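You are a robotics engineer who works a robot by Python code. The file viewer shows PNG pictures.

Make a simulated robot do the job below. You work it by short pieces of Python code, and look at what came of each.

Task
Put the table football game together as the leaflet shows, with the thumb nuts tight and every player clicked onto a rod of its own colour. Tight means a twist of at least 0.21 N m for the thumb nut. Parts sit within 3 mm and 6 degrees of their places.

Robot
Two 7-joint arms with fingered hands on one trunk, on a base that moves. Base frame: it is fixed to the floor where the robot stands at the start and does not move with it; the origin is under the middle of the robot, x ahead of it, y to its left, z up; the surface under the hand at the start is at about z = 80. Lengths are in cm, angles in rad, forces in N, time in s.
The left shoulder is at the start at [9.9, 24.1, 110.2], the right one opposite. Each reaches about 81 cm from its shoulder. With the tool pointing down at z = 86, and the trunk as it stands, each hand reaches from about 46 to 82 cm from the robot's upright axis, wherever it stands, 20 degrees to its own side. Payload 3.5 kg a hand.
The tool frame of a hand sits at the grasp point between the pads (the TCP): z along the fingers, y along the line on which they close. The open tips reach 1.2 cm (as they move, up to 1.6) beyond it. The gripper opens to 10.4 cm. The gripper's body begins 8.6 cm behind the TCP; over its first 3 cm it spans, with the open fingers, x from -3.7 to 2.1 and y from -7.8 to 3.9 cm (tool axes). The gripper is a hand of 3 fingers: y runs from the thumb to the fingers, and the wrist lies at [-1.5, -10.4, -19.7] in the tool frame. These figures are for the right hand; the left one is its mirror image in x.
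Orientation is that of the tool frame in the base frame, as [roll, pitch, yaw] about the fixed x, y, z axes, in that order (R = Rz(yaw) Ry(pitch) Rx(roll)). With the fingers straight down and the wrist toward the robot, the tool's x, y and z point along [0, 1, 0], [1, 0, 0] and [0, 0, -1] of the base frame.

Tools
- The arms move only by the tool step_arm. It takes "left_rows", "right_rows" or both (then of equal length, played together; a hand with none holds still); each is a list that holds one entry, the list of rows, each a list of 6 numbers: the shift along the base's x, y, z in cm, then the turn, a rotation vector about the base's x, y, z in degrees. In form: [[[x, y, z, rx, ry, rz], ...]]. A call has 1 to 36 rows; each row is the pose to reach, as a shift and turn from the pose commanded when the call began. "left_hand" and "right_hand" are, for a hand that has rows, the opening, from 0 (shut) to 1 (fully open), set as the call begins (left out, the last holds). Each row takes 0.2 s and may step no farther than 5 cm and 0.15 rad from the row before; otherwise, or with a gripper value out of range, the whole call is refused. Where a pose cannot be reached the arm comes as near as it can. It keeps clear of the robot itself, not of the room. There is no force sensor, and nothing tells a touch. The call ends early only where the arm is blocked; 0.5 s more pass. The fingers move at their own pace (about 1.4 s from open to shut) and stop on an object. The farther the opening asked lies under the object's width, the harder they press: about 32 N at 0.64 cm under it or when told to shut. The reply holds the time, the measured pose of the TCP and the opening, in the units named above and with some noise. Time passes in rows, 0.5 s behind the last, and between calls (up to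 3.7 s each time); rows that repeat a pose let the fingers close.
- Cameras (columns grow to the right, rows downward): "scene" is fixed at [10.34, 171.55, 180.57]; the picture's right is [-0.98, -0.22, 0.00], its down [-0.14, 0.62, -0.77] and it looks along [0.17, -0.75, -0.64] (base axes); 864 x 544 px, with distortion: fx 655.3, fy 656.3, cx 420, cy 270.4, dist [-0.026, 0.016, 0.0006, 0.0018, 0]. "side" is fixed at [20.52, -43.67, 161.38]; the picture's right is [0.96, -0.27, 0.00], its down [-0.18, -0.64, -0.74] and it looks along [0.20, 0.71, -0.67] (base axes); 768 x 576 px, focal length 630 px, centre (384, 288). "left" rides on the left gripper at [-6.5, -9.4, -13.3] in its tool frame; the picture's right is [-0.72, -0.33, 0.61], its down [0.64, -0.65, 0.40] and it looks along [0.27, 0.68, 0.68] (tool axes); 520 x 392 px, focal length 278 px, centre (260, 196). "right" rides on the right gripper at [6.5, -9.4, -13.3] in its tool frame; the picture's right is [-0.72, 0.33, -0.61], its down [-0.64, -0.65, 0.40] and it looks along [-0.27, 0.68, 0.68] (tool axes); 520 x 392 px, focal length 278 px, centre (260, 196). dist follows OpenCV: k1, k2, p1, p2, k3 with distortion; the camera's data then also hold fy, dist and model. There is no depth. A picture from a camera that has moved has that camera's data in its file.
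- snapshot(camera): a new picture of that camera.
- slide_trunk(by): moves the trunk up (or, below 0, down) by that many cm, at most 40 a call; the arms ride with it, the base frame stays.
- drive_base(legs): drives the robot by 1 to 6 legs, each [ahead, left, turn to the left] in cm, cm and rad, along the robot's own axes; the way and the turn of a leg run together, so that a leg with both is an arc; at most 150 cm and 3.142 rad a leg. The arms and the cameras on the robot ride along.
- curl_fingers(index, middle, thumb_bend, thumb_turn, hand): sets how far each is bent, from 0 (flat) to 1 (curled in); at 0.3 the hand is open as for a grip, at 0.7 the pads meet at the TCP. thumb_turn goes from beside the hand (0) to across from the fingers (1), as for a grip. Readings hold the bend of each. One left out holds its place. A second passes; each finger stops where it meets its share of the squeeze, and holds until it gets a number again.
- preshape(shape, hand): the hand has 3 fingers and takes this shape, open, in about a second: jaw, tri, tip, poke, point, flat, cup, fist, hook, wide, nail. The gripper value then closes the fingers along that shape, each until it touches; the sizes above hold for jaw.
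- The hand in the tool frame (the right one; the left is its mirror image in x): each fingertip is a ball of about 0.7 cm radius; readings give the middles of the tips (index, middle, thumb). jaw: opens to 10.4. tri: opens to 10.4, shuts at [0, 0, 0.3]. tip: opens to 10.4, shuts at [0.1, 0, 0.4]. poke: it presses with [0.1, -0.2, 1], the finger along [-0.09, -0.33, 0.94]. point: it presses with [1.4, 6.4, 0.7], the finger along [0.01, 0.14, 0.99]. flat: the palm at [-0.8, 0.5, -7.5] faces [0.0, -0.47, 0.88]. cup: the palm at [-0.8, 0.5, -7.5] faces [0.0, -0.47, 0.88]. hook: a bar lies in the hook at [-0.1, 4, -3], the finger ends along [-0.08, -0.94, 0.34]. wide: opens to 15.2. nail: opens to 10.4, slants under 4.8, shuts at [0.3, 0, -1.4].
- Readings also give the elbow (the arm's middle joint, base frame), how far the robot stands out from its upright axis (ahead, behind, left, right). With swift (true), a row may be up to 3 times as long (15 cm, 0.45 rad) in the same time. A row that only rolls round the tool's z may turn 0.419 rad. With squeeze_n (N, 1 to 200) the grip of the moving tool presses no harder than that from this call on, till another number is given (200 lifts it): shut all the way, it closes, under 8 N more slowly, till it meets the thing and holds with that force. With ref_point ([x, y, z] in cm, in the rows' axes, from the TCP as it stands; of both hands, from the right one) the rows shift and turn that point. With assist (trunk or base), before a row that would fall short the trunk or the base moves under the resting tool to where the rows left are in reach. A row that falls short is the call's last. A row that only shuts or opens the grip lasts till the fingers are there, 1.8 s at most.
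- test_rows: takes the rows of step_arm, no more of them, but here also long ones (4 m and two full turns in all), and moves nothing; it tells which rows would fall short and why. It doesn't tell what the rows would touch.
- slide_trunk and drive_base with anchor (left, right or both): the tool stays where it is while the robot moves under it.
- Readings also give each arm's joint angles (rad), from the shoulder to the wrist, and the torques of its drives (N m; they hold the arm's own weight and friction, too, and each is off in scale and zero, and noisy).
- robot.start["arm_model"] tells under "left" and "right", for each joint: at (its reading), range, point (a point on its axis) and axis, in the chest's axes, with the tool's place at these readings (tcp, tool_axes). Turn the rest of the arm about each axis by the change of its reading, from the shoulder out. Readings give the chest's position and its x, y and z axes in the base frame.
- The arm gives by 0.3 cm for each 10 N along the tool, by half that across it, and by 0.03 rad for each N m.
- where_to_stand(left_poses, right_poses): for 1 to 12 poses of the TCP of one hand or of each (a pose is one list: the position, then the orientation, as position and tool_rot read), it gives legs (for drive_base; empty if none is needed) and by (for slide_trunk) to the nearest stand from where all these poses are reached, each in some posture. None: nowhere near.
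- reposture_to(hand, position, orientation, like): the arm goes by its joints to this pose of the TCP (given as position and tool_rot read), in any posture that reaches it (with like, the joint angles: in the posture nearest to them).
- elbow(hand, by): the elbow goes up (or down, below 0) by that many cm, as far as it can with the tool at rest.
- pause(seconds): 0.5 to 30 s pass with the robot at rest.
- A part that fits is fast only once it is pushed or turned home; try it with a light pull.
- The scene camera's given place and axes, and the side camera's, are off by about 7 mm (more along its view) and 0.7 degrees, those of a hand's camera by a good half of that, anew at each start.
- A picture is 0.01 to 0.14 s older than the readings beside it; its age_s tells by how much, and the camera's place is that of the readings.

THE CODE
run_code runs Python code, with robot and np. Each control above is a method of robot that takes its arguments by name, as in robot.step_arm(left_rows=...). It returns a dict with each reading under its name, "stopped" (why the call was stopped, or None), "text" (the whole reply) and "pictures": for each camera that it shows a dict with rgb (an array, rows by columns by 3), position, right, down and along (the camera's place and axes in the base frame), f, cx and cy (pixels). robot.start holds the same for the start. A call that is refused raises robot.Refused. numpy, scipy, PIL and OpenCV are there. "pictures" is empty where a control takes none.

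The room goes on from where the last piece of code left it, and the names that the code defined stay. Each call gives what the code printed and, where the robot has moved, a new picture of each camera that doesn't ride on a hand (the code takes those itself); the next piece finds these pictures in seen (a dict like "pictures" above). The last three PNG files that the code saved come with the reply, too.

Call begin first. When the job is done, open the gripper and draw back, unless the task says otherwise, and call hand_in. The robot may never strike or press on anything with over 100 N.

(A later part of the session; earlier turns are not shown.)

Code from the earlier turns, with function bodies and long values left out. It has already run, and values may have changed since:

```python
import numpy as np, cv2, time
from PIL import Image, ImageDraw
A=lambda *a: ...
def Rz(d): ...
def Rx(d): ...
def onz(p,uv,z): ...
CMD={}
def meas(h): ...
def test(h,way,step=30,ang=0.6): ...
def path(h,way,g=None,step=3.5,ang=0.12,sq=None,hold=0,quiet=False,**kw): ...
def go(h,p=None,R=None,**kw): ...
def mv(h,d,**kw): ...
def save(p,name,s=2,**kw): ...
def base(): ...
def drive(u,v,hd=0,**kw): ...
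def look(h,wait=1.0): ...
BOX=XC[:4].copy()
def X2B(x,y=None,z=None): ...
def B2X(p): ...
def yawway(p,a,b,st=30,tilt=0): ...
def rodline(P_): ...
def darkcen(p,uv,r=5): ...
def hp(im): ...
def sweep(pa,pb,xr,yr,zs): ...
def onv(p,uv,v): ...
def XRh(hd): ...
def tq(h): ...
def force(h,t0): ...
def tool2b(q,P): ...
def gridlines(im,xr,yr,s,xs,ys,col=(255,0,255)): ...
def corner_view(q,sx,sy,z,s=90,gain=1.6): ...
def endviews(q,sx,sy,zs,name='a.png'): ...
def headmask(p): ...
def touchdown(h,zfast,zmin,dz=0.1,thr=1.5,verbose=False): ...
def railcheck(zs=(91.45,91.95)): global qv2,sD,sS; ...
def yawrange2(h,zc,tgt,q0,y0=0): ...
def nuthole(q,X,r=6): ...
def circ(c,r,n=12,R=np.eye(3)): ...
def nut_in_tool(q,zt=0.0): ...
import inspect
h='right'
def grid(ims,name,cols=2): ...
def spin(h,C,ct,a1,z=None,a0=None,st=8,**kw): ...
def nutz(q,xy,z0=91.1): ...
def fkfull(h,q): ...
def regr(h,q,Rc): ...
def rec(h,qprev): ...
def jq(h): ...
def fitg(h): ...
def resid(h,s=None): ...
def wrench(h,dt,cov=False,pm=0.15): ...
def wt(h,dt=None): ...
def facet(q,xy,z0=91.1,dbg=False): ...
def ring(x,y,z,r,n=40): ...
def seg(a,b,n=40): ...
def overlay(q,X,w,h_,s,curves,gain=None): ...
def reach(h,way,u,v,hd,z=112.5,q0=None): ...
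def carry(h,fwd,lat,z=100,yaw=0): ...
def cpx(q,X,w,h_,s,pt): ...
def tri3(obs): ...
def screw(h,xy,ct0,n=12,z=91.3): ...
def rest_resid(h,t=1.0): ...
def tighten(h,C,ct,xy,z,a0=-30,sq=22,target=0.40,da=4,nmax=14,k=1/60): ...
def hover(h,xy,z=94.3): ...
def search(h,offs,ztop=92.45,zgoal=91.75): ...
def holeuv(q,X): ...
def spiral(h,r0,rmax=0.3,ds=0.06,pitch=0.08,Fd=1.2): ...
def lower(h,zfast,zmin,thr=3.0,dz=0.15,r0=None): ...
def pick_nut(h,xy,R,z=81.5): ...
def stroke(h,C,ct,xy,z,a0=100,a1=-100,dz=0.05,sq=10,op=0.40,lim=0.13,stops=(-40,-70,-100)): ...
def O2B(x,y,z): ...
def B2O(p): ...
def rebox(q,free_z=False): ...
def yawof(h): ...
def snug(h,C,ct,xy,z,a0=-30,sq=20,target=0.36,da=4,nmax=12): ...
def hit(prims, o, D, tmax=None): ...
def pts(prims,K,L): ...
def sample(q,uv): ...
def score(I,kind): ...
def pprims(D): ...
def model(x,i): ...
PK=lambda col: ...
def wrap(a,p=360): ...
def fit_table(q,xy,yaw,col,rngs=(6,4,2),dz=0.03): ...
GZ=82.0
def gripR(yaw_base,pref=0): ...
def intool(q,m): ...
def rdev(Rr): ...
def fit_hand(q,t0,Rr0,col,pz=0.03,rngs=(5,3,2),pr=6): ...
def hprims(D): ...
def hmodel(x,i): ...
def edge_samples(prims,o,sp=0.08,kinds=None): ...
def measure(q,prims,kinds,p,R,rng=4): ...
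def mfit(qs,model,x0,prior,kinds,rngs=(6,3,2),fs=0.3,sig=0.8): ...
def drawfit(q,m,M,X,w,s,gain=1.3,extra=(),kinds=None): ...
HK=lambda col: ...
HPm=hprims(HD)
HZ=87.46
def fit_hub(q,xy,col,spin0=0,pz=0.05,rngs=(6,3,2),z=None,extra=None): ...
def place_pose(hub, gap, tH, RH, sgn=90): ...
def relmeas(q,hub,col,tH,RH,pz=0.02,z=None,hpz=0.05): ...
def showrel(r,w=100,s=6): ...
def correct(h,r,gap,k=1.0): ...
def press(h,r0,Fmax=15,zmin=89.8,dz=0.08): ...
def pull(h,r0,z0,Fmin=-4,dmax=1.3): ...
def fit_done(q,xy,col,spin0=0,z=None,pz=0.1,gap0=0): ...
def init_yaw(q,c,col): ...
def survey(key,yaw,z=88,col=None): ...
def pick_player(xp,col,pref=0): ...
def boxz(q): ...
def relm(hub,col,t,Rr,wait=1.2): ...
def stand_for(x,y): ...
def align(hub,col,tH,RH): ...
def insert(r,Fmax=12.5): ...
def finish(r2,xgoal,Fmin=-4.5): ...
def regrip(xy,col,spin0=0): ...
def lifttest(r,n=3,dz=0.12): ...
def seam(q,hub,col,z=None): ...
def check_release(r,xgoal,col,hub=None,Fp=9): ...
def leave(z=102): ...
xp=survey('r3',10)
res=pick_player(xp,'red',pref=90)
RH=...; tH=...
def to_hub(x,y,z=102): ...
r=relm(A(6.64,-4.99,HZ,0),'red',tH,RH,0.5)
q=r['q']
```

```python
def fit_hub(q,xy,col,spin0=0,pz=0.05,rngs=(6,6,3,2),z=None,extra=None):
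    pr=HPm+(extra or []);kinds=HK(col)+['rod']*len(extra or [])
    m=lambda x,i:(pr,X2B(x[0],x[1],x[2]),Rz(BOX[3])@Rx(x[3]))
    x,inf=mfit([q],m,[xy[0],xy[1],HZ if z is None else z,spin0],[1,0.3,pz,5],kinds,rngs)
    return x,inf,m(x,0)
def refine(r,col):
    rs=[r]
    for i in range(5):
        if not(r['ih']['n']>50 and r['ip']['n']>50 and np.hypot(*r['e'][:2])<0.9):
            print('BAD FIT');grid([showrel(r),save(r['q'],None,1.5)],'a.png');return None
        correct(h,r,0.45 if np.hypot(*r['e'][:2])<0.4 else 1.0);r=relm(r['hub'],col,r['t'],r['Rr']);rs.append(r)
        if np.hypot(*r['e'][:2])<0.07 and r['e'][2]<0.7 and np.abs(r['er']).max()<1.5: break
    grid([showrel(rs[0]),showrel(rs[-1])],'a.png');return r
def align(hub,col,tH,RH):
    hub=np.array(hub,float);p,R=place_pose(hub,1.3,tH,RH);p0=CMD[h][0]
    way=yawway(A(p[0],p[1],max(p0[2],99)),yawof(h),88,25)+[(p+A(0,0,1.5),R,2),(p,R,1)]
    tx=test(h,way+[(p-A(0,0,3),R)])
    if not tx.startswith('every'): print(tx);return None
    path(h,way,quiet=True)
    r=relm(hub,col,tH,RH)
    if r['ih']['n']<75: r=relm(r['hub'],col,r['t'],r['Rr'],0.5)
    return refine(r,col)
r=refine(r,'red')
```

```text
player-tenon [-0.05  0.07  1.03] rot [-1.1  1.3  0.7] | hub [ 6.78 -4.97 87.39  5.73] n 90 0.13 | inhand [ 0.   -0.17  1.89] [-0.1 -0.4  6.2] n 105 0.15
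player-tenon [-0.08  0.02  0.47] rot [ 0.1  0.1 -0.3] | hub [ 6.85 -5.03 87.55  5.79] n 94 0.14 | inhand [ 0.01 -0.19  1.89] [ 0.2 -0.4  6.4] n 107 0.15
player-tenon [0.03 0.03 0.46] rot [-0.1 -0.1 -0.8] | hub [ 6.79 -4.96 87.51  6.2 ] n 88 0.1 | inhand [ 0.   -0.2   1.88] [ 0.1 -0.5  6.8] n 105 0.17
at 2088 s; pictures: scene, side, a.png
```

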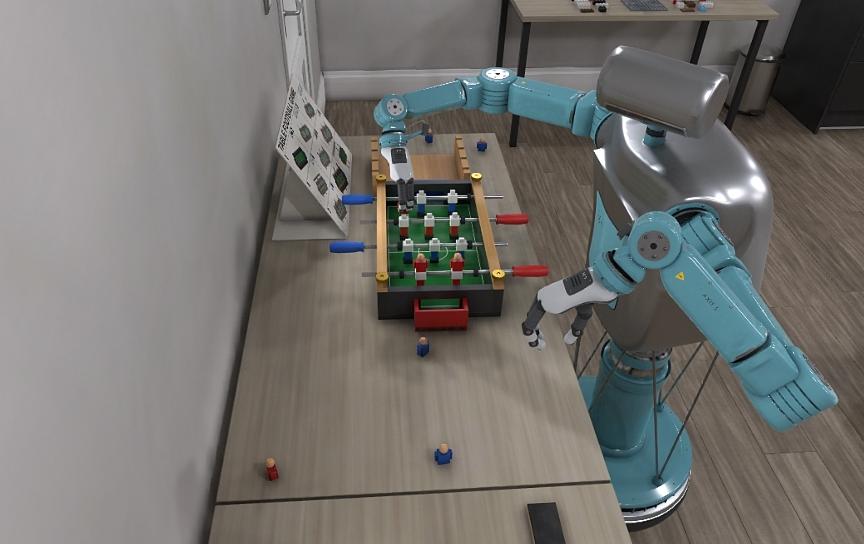

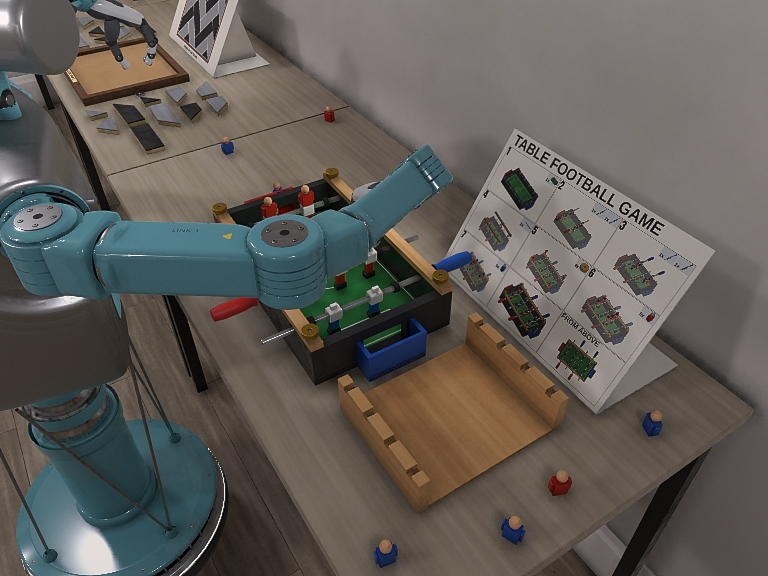

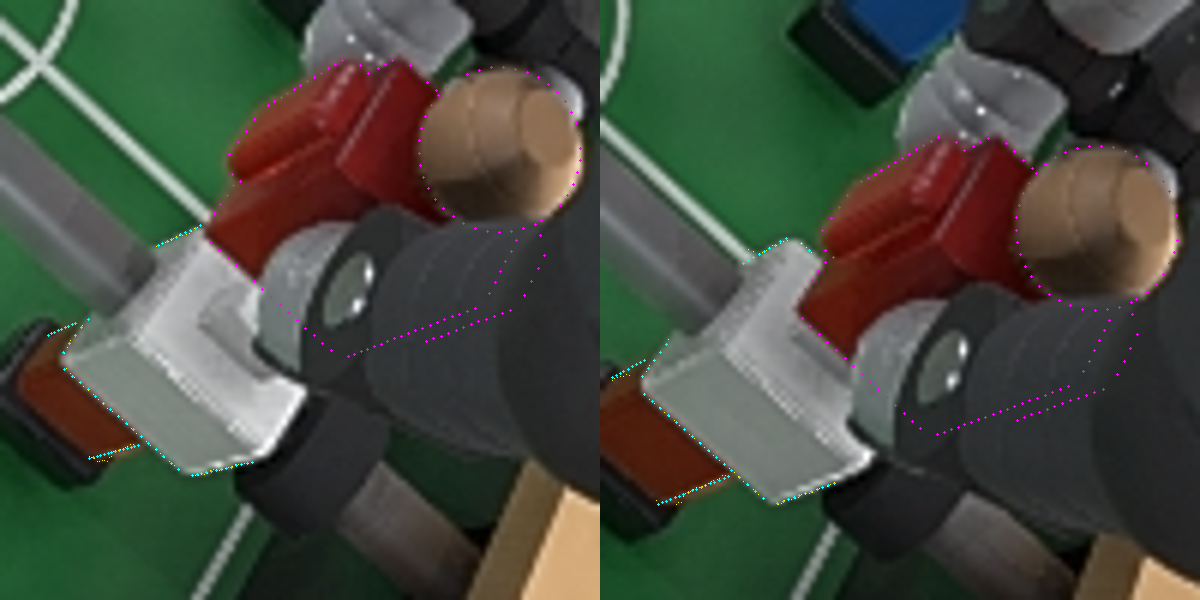

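```python
def press(h,r0,Fmax=15,zmin=89.8,dz=0.08,dirn=None,upto=0):
    out=[];log=[];s=0
    while CMD[h][0][2]>zmin:
        d=A(0,0,-dz) if (dirn is None or s>=upto) else -dirn*dz;s+=dz
        mv(h,d,quiet=True);F=wrench(h,resid(h)-r0)[:3]@Rz(BOX[3]);z=meas(h)[0][2];log.append((CMD[h][0][2],z,*F))
        out.append(f"{CMD[h][0][2]:.2f}/{z:.2f}: {F[0]:.1f},{F[1]:.1f},{F[2]:.1f}")
        if F[2]>Fmax or np.hypot(F[0],F[1])>7: break
    print(' | '.join(out));return np.array(log)
def insert(r,Fmax=13.5):
    r0=rest_resid(h,0.5);z0=CMD[h][0][2];Rh=r['mh'][2]
    mv(h,Rh@A(-r['e'][0]*0.7,-r['e'][1]*0.7,-max(0,r['e'][2]-0.15)),quiet=True)
    lg=press(h,r0,Fmax,zmin=z0-r['e'][2]-2.3,dz=0.12,dirn=Rh[:,2],upto=1.1)
    r2=relm(r['hub'],r['col'],r['t'],r['Rr'],0.7);r2['r0']=r0
    r2['ok']=r2['e'][2]<-0.75 and r2['ih']['n']>45
    grid([showrel(r2)],'b.png',1);return r2
r2=insert(r)
if r2['ok']: x=check_release(r2,6.18,'red')
```

```text
91.32/91.51: -0.0,-0.4,0.3 | 91.20/91.24: -0.4,-0.1,0.1 | 91.08/91.23: -0.4,-0.1,0.4 | 90.96/90.90: -0.6,0.1,0.2 | 90.84/90.99: -0.6,-0.1,0.5 | 90.72/90.91: 0.1,-0.5,-0.2 | 90.60/90.73: -0.1,-0.3,0.3 | 90.48/90.60: -0.5,0.1,0.1 | 90.36/90.57: -0.6,0.2,-0.2 | 90.24/90.30: -1.2,0.9,1.0 | 90.12/90.28: -0.8,0.5,3.6 | 90.00/90.26: -0.2,-0.4,5.1 | 89.88/90.25: -0.8,0.8,5.8 | 89.76/90.34: -1.3,-0.7,8.1 | 89.64/90.31: -1.0,0.2,9.7 | 89.52/90.25: -1.4,-1.7,11.8 | 89.40/90.24: -2.2,-2.3,13.5
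player-tenon [ 0.09  0.2  -1.2 ] rot [-1.4 -0.5 -0.9] | hub [ 6.88 -4.99 87.51  6.49] n 82 0.11 | inhand [-0.08 -0.08  1.88] [ 0.9 -0.6  7.4] n 104 0.22
pull 0.04: -1.1 | 0.13: -1.2 | 0.30: -1.0 | 0.47: -1.3 | 0.48: -2.6 | 0.52: -4.5  seam before 0.06 pulled -0.1 158 0.27
89.89/90.48: 0.5,-1.0,4.6 | 89.69/90.26: 0.4,0.1,7.3 | 89.49/90.23: 1.7,-2.2,10.1
  dx -0.91 spin 6.3 seam 0.07
  dx -0.03 spin 2.5 seam 0.07
  dx 0.04 spin 0.2 seam 0.08
done: x,y,z,spin,gap [ 6.09 -5.   87.44 -0.08  0.11] 195 0.16
at 2117 s; pictures: scene, side, b.png, a.png
```

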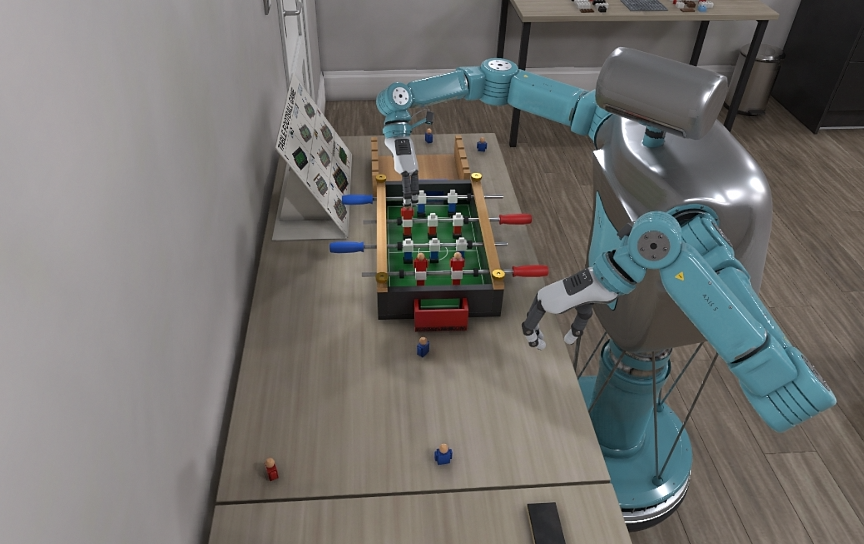

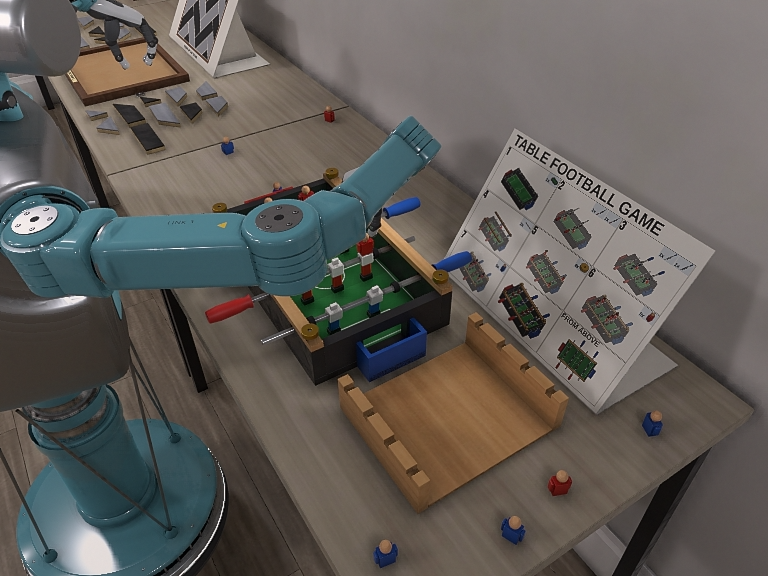

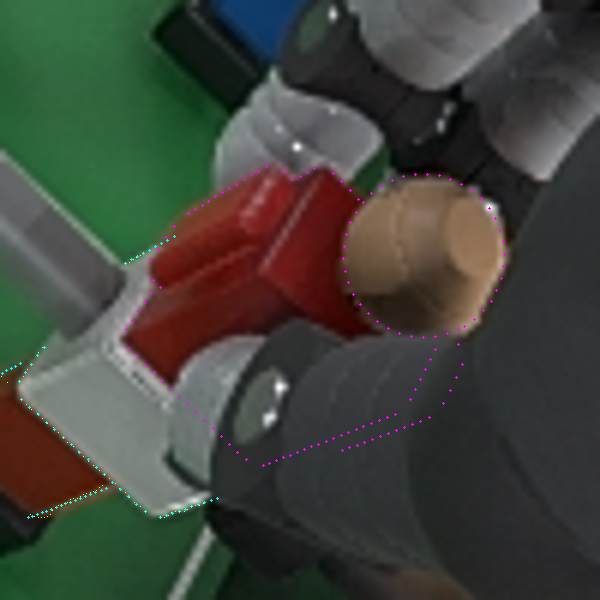

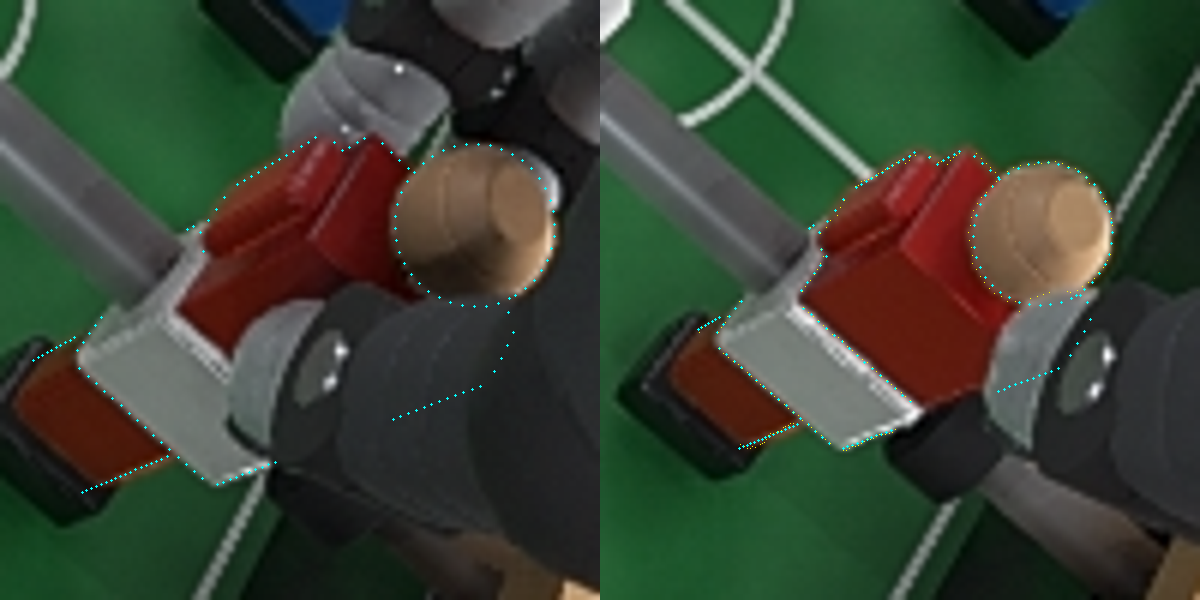

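```python
src=inspect.getsource(check_release).replace('F[2]<-3.0','F[2]<-2.4');exec(src)
leave()
drive(-2.5,103,30)
xp=survey('r4',5)
```

```text
base (array([ -2.45, 102.72]), np.float64(30.583609657319077)) None
r4 iou 0.83 [31.89 59.67] normal yaw (box) 22.4 0.002151850805642148 172 0.14
at 2133 s; pictures: scene, side, a.png
```

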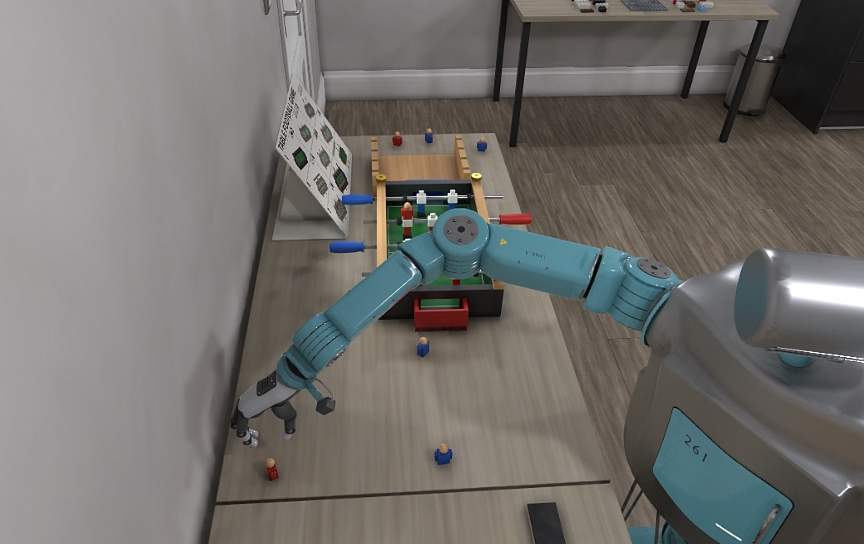

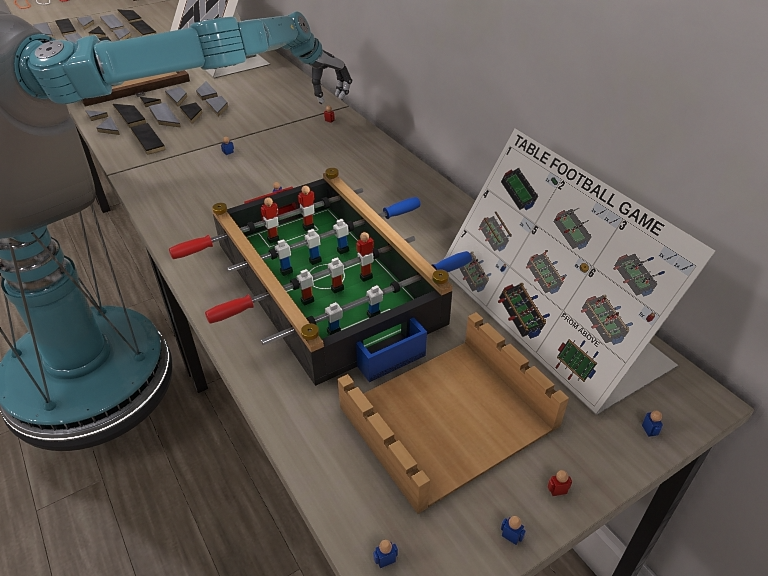

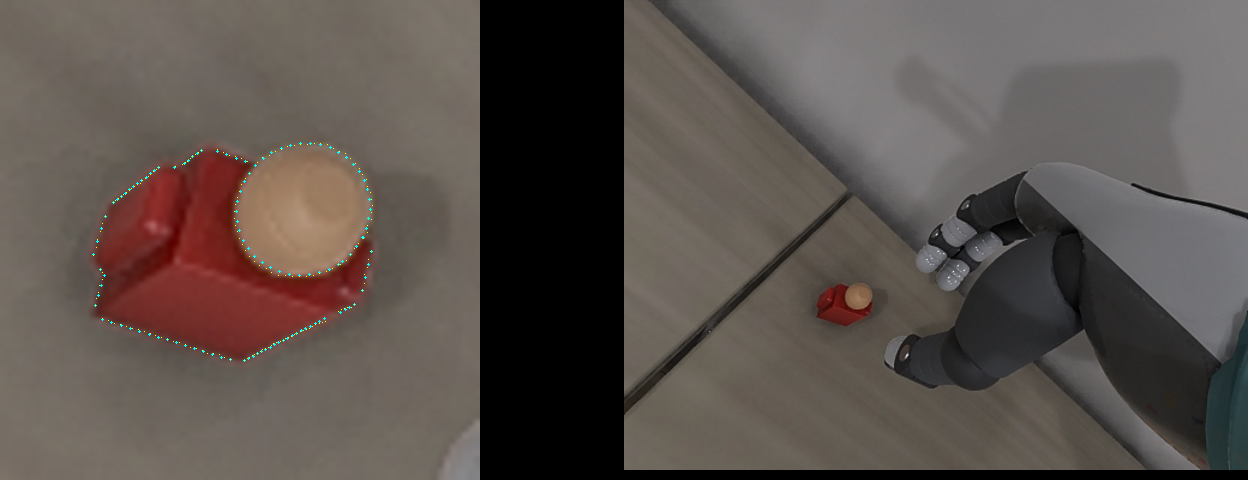

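```python
res=pick_player(xp,'red',pref=0)
if res:
    tH,RH=res
    im0=Image.open('a.png').copy();im0.save('c.png')
    to_hub(0,-5)
    r=align((-0.1,-5.0,HZ,0),'red',tH,RH)
```

```text
yaw 22.7 open [-0.09  0.08  1.99] [-0.   0.2  1.4] dz -0.02 155 0.29
shut [-0.08  0.15  1.99] [-0.7  0.2  5.2] 116 0.22 [ 0.91  1.27  0.39 -0.86  1.22  0.43  0.03 -1.33  0.3 ] 1.14 z 1.89
lift [-0.07  0.13  1.99] [-0.6  0.7  5.8] 108 0.19 1.14
base (array([-10.65,  52.22]), np.float64(-0.2415197207192108)) None
player-tenon [0.15 0.09 1.34] rot [-1.3 -0.3 -0.2] | hub [-0.22 -5.   87.48  1.14] n 82 0.1 | inhand [-0.07  0.12  1.99] [-0.3  0.4  5.8] n 102 0.16
player-tenon [ 0.12 -0.16  0.46] rot [ 0.1 -0.2 -0.4] | hub [-0.24 -5.08 87.55  0.88] n 87 0.1 | inhand [-0.09  0.06  1.99] [-0.2  0.3  6.6] n 101 0.17
player-tenon [-0.02 -0.02  0.46] rot [ 0.4  0.  -0. ] | hub [-0.14 -4.97 87.48  0.93] n 94 0.14 | inhand [-0.1   0.07  2.  ] [-0.5  0.2  6.4] n 98 0.19
at 2163 s; pictures: scene, side, c.png, a.png
```

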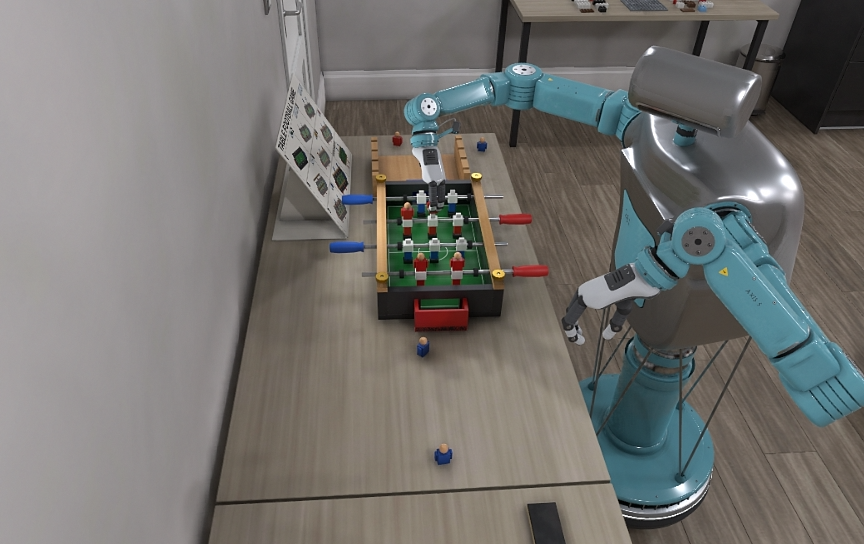

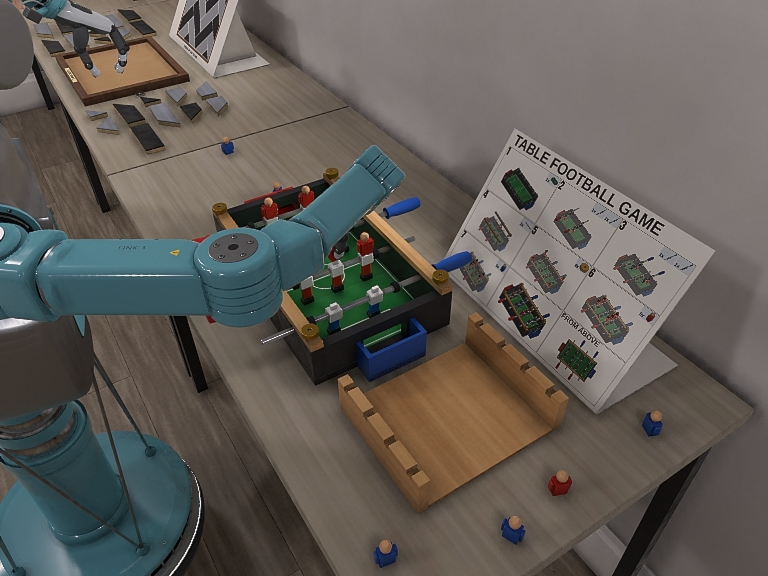

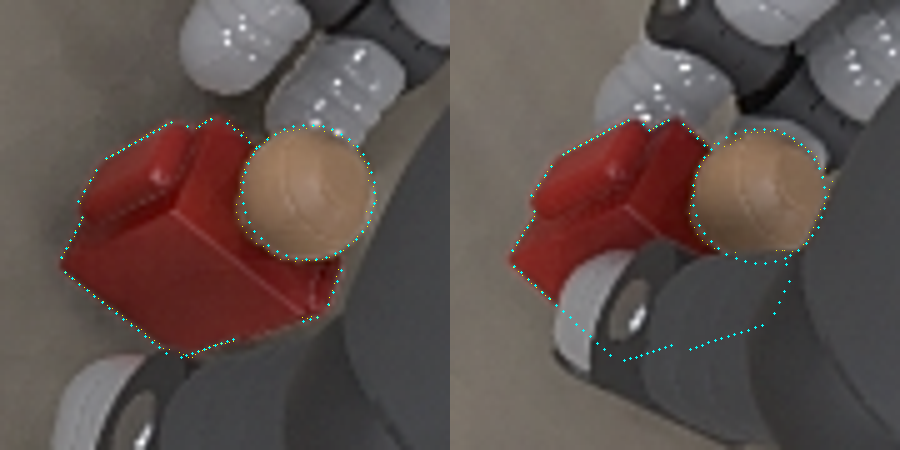

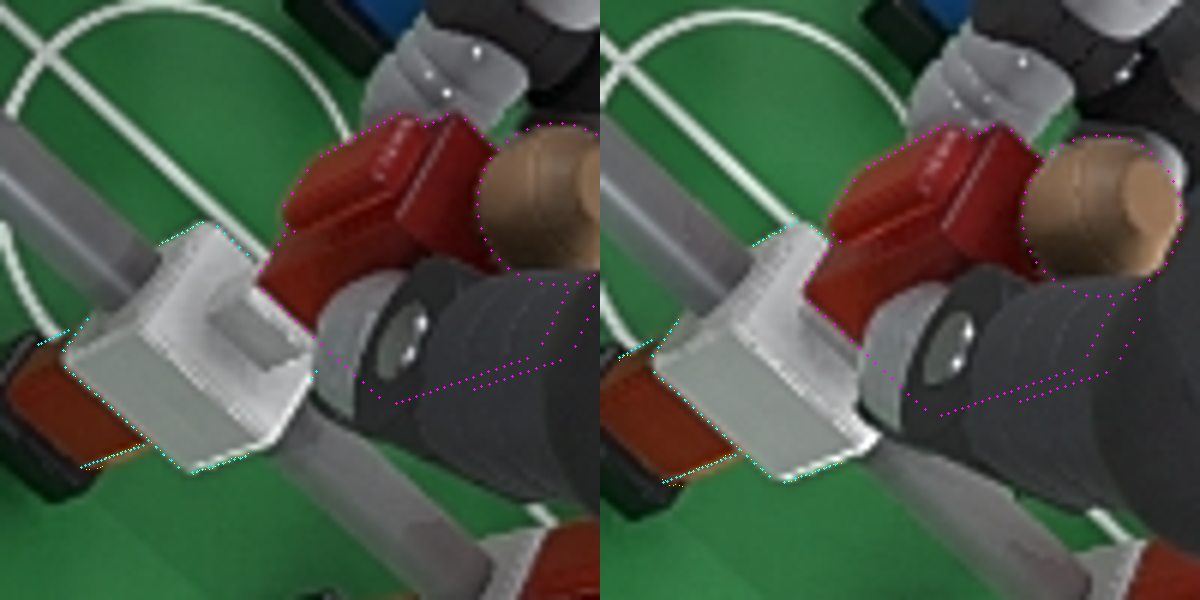

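```python
r2=insert(r)
if r2['ok']: x=check_release(r2,0.0,'red')
```

```text
91.47/91.55: 0.2,-0.7,0.3 | 91.35/91.38: 0.0,-0.0,0.5 | 91.23/91.18: -0.3,0.1,-0.1 | 91.11/91.14: -0.6,-0.4,1.1 | 90.99/90.97: 0.9,-0.1,0.4 | 90.87/90.89: 0.0,-0.3,0.2 | 90.75/90.77: -0.1,-0.2,0.4 | 90.63/90.65: -0.3,-0.0,0.1 | 90.51/90.60: -0.3,-0.2,0.3 | 90.39/90.49: 1.1,-0.1,0.7 | 90.27/90.43: -0.5,0.0,1.9 | 90.15/90.44: -0.5,-0.4,3.4 | 90.03/90.42: -0.8,-0.6,5.3 | 89.91/90.39: -0.1,0.1,8.0 | 89.79/90.35: -0.8,0.0,10.0 | 89.67/90.33: -1.2,-0.4,11.6 | 89.55/90.31: -1.2,-0.9,13.7
player-tenon [ 0.11  0.2  -1.21] rot [-1.7 -0.6  0.2] | hub [-0.29 -5.08 87.54  1.85] n 80 0.15 | inhand [-0.16  0.12  2.  ] [ 0.9 -0.   6.3] n 107 0.16
pull 0.08: -1.5 | 0.17: -1.1 | 0.21: -2.1 | 0.44: -2.6  seam before 0.02 pulled -0.0 174 0.22
90.03/90.42: -0.4,0.5,4.4 | 89.83/90.38: -0.4,-0.1,8.0 | 89.63/90.35: -1.3,-0.7,11.0
  dx 0.13 spin 1.2 seam 0.03
  dx 0.05 spin 1.2 seam 0.06
done: x,y,z,spin,gap [-0.08 -5.1  87.47  2.46  0.1 ] 187 0.18
at 2188 s; pictures: scene, side, b.png, a.png
```

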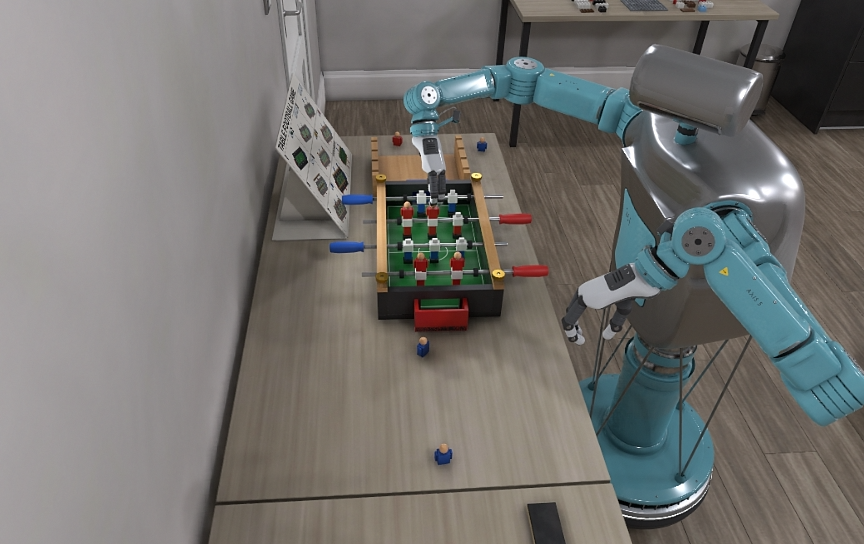

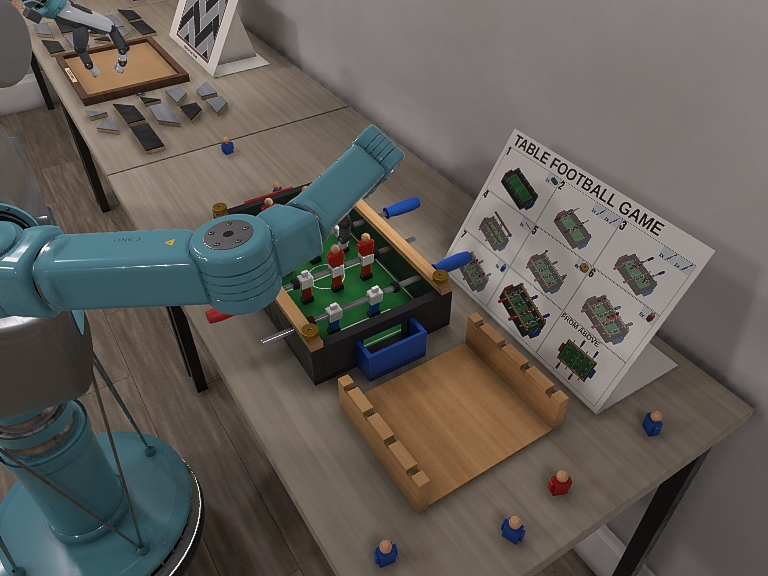

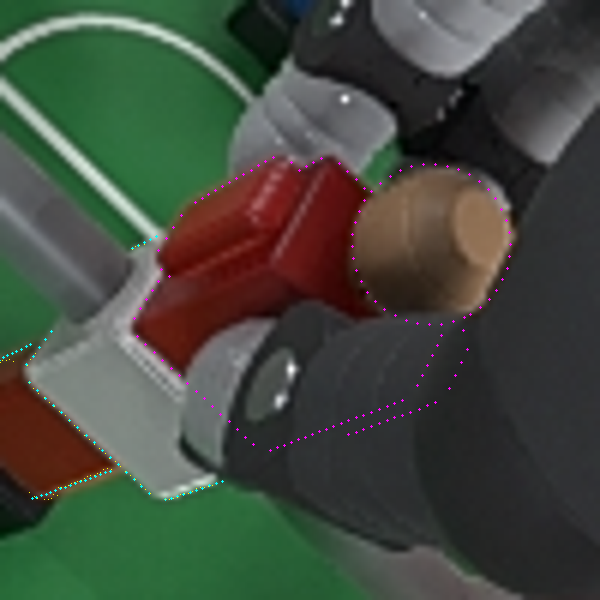

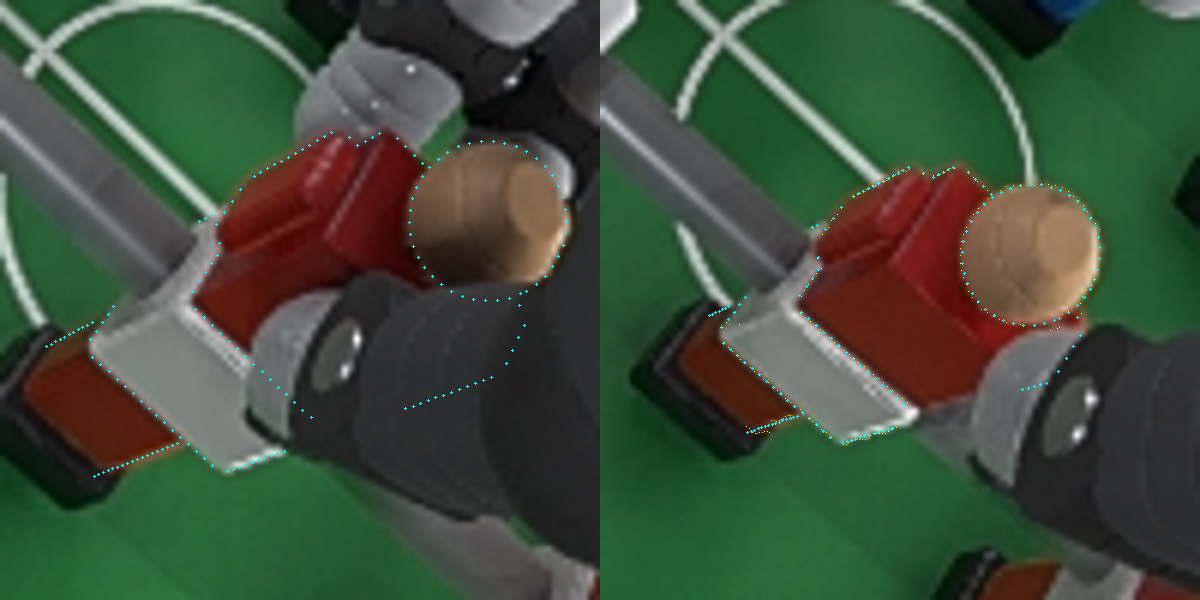

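```python
leave()
drive(-5,1,0)
xp=survey('r5',0)
```

```text
base (array([-5.38,  0.84]), np.float64(-0.06963238217996448)) None
r5 iou 0.9 [  7.45 -56.66] normal yaw (box) 68.2 -0.005282893363342718 153 0.15
at 2202 s; pictures: scene, side, a.png
```

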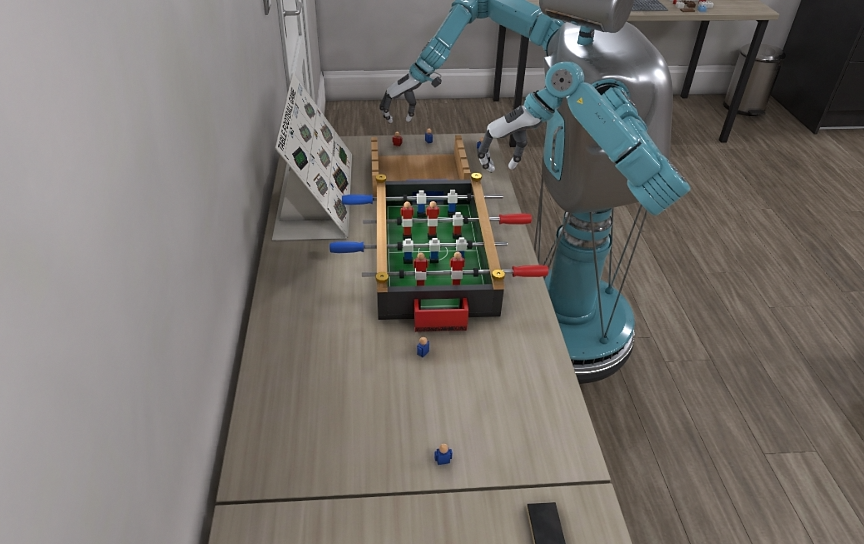

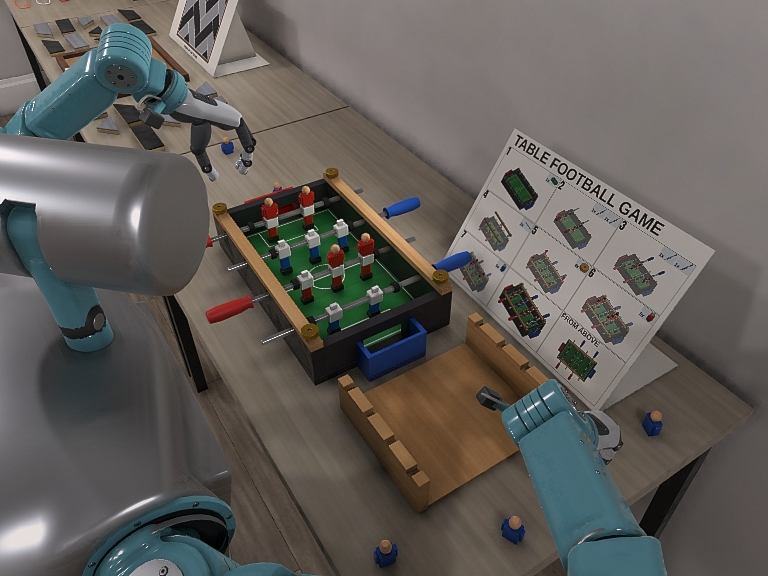

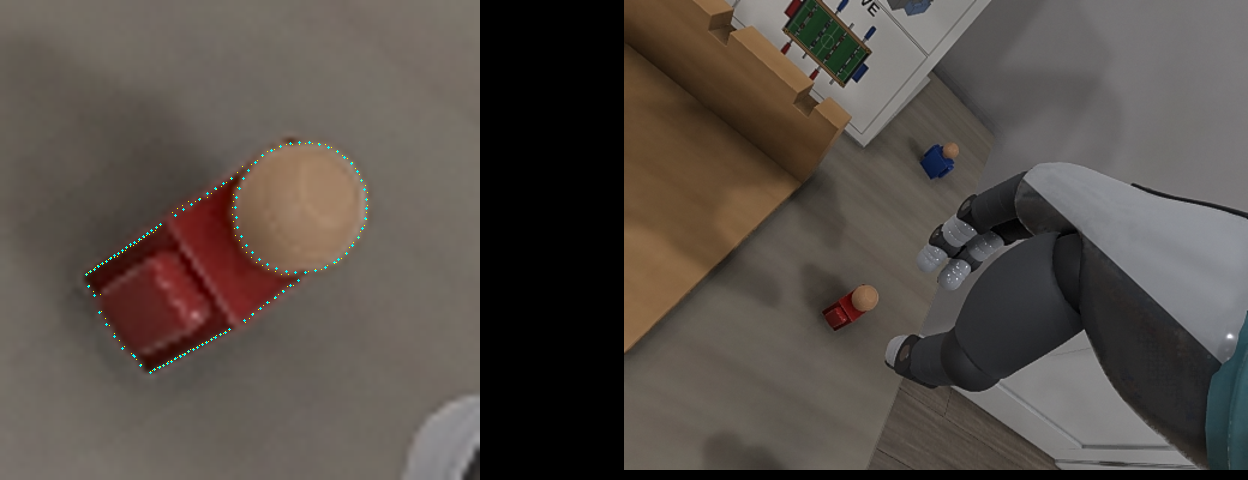

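```python
q=look(h,0.5)
k1=B2X(onz(q,(153,152),80.1));k2=B2X(onz(q,(188,98),87.5));print(k1,k2)
a,R=gripR(xp[2],60)
for k in (k1,k2):
    t=R.T@(X2B(k[0],k[1],87.5)-A(xp[0],xp[1],GZ));print('corner in tool',t)
```

```text
[ 14.47 -48.98  80.1 ] [ 14.7 -48.8  87.5]
corner in tool [-3.66  9.73 -5.5 ]
corner in tool [-3.81  9.98 -5.5 ]
at 2202 s; pictures: scene, side
```

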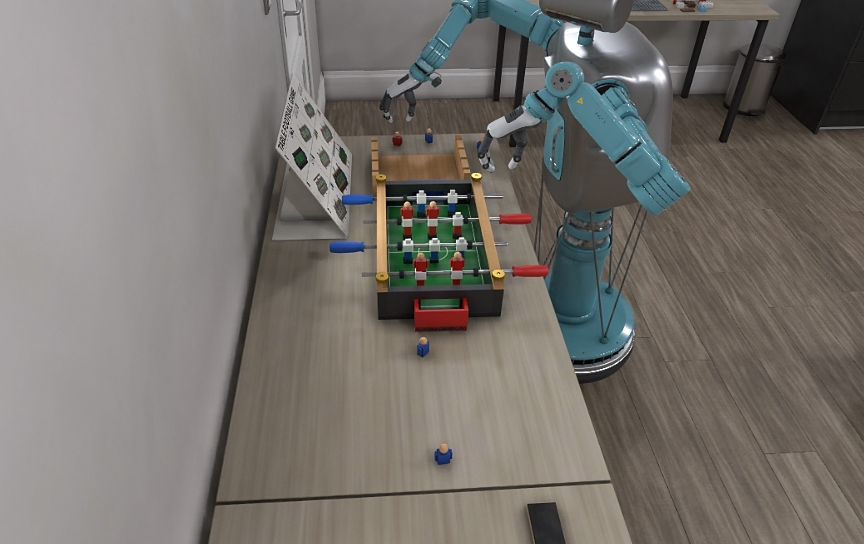

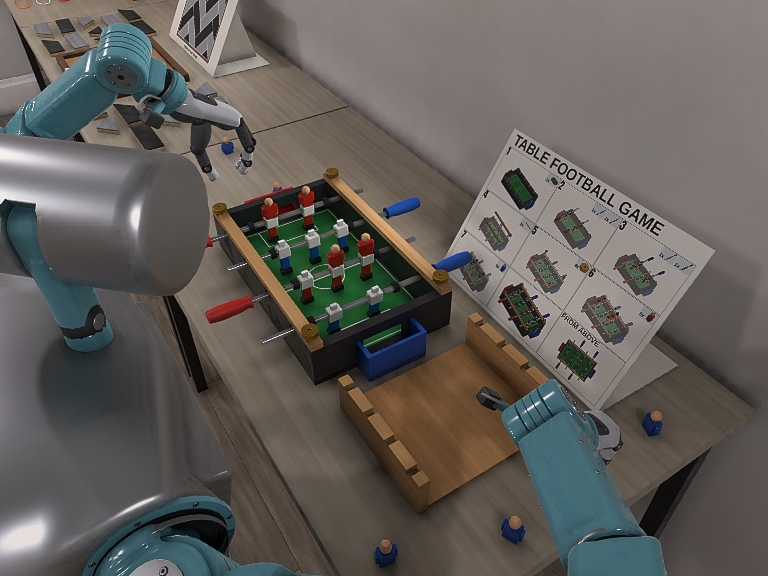

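```python
res=pick_player(xp,'red',pref=60)
if res:
    tH,RH=res
    im0=Image.open('a.png').copy();im0.save('c.png')
    to_hub(-6.2,-5)
    r=align((-6.3,-5.05,HZ,2),'red',tH,RH)
```

```text
yaw 68.6 open [-0.13  0.18  1.94] [-0.   0.1  1.9] dz -0.01 131 0.28
shut [-0.05  0.07  1.94] [ 0.7 -0.7 -0.7] 94 0.18 [ 0.92  1.18  0.39 -0.88  1.3   0.36 -0.05 -1.35  0.31] 1.29 z 1.91
lift [-0.05  0.06  1.94] [ 0.9 -0.6 -1. ] 96 0.16 1.29
base (array([-16.82,  53.82]), np.float64(0.5033254129508613)) None
player-tenon [0.16 0.17 0.99] rot [-1.4  1.5 -1.2] | hub [-6.48 -5.28 87.82  3.01] n 79 0.17 | inhand [0.04 0.07 1.93] [1.4 1.1 0.3] n 102 0.22
player-tenon [-0.09 -0.08  0.8 ] rot [-0.6 -0.5 -0.3] | hub [-6.38 -5.   87.5   3.81] n 72 0.13 | inhand [0.01 0.06 1.93] [1.3 0.6 0.3] n 100 0.18
player-tenon [-0.02  0.    0.47] rot [0.1 0.1 0.7] | hub [-6.42 -5.17 87.49  3.7 ] n 75 0.12 | inhand [0.01 0.06 1.93] [ 1.2  0.7 -0.1] n 98 0.15
at 2234 s; pictures: scene, side, c.png, a.png
```

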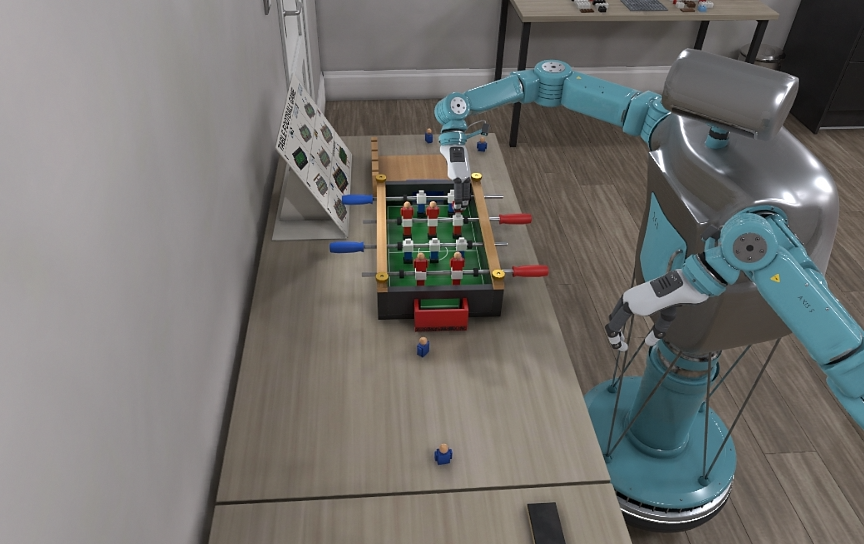

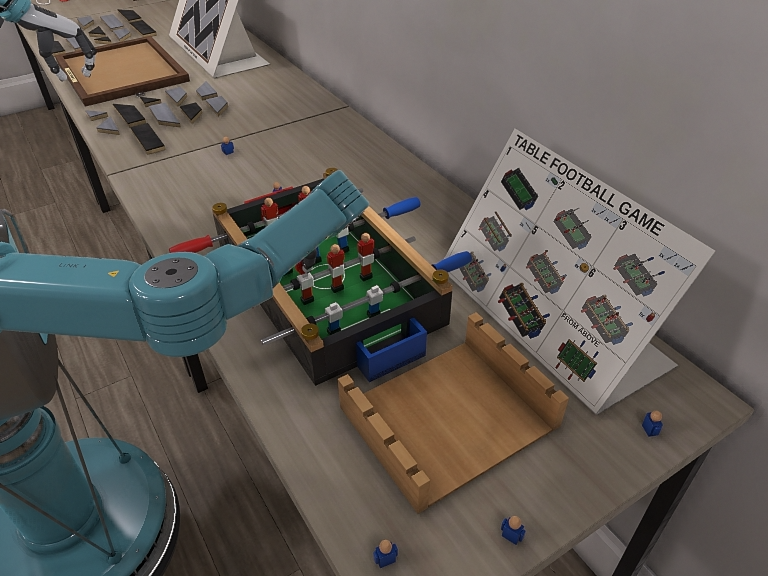

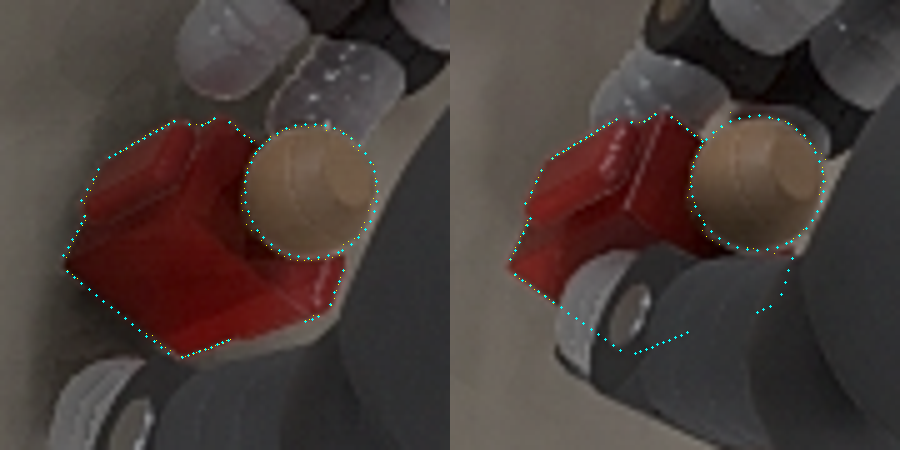

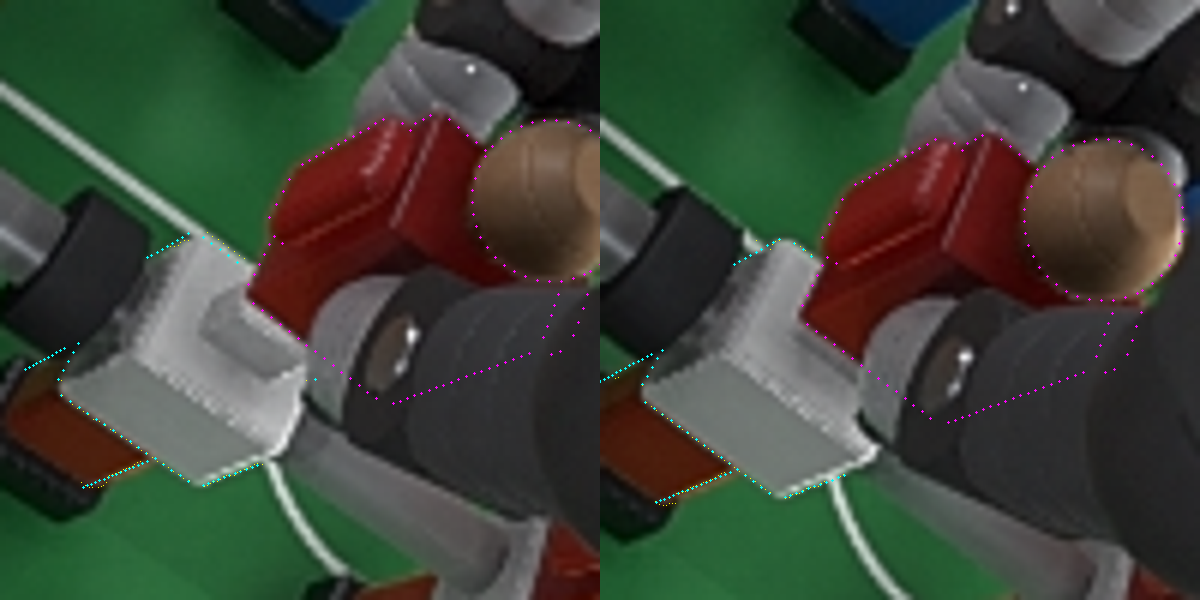

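```python
r2=insert(r)
if r2['ok']: x=check_release(r2,-6.18,'red')
```

```text
91.40/91.47: -0.6,-0.2,0.1 | 91.28/91.29: -0.1,1.0,-0.1 | 91.16/91.31: 0.9,-0.0,1.1 | 91.04/91.26: -0.6,-0.4,3.0 | 90.92/91.14: -0.6,-0.6,5.1 | 90.80/91.14: 0.1,-0.8,5.3 | 90.68/90.68: 0.6,-0.1,0.5 | 90.56/90.68: -0.3,0.4,0.0 | 90.44/90.62: -0.2,-0.3,0.9 | 90.32/90.36: 0.1,-0.1,0.6 | 90.20/90.33: 0.8,0.1,3.1 | 90.08/90.33: -0.8,-0.4,4.0 | 89.96/90.32: -1.0,-0.7,5.8 | 89.84/90.30: -0.7,0.4,6.9 | 89.72/90.28: -0.7,-0.1,8.9 | 89.60/90.22: -1.4,-0.3,10.6 | 89.48/90.21: -1.5,-0.6,12.3 | 89.36/90.18: -1.8,-0.9,13.9
player-tenon [ 0.08  0.17 -1.11] rot [-2.1 -0.2 -0.1] | hub [-6.43 -5.05 87.33  6.84] n 58 0.09 | inhand [-0.05  0.17  1.92] [0.4 0.7 0.7] n 107 0.13
pull -0.11: -2.1 | 0.02: -1.8 | 0.16: -1.7 | 0.44: -1.8 | 0.47: -1.8 | 0.40: -2.1 | 0.57: -3.2  seam before 0.09 pulled 0.08 164 0.18
89.91/90.31: -2.0,-1.0,6.0 | 89.71/90.21: -1.6,-0.5,9.3
  dx 0.11 spin 6.8 seam 0.1
  dx -0.1 spin 1.7 seam 0.06
  dx -0.1 spin 0.7 seam 0.05
  dx -0.1 spin 0.1 seam 0.06
done: x,y,z,spin,gap [-6.28 -5.05 87.51 -0.2   0.15] 196 0.18
at 2264 s; pictures: scene, side, b.png, a.png
```

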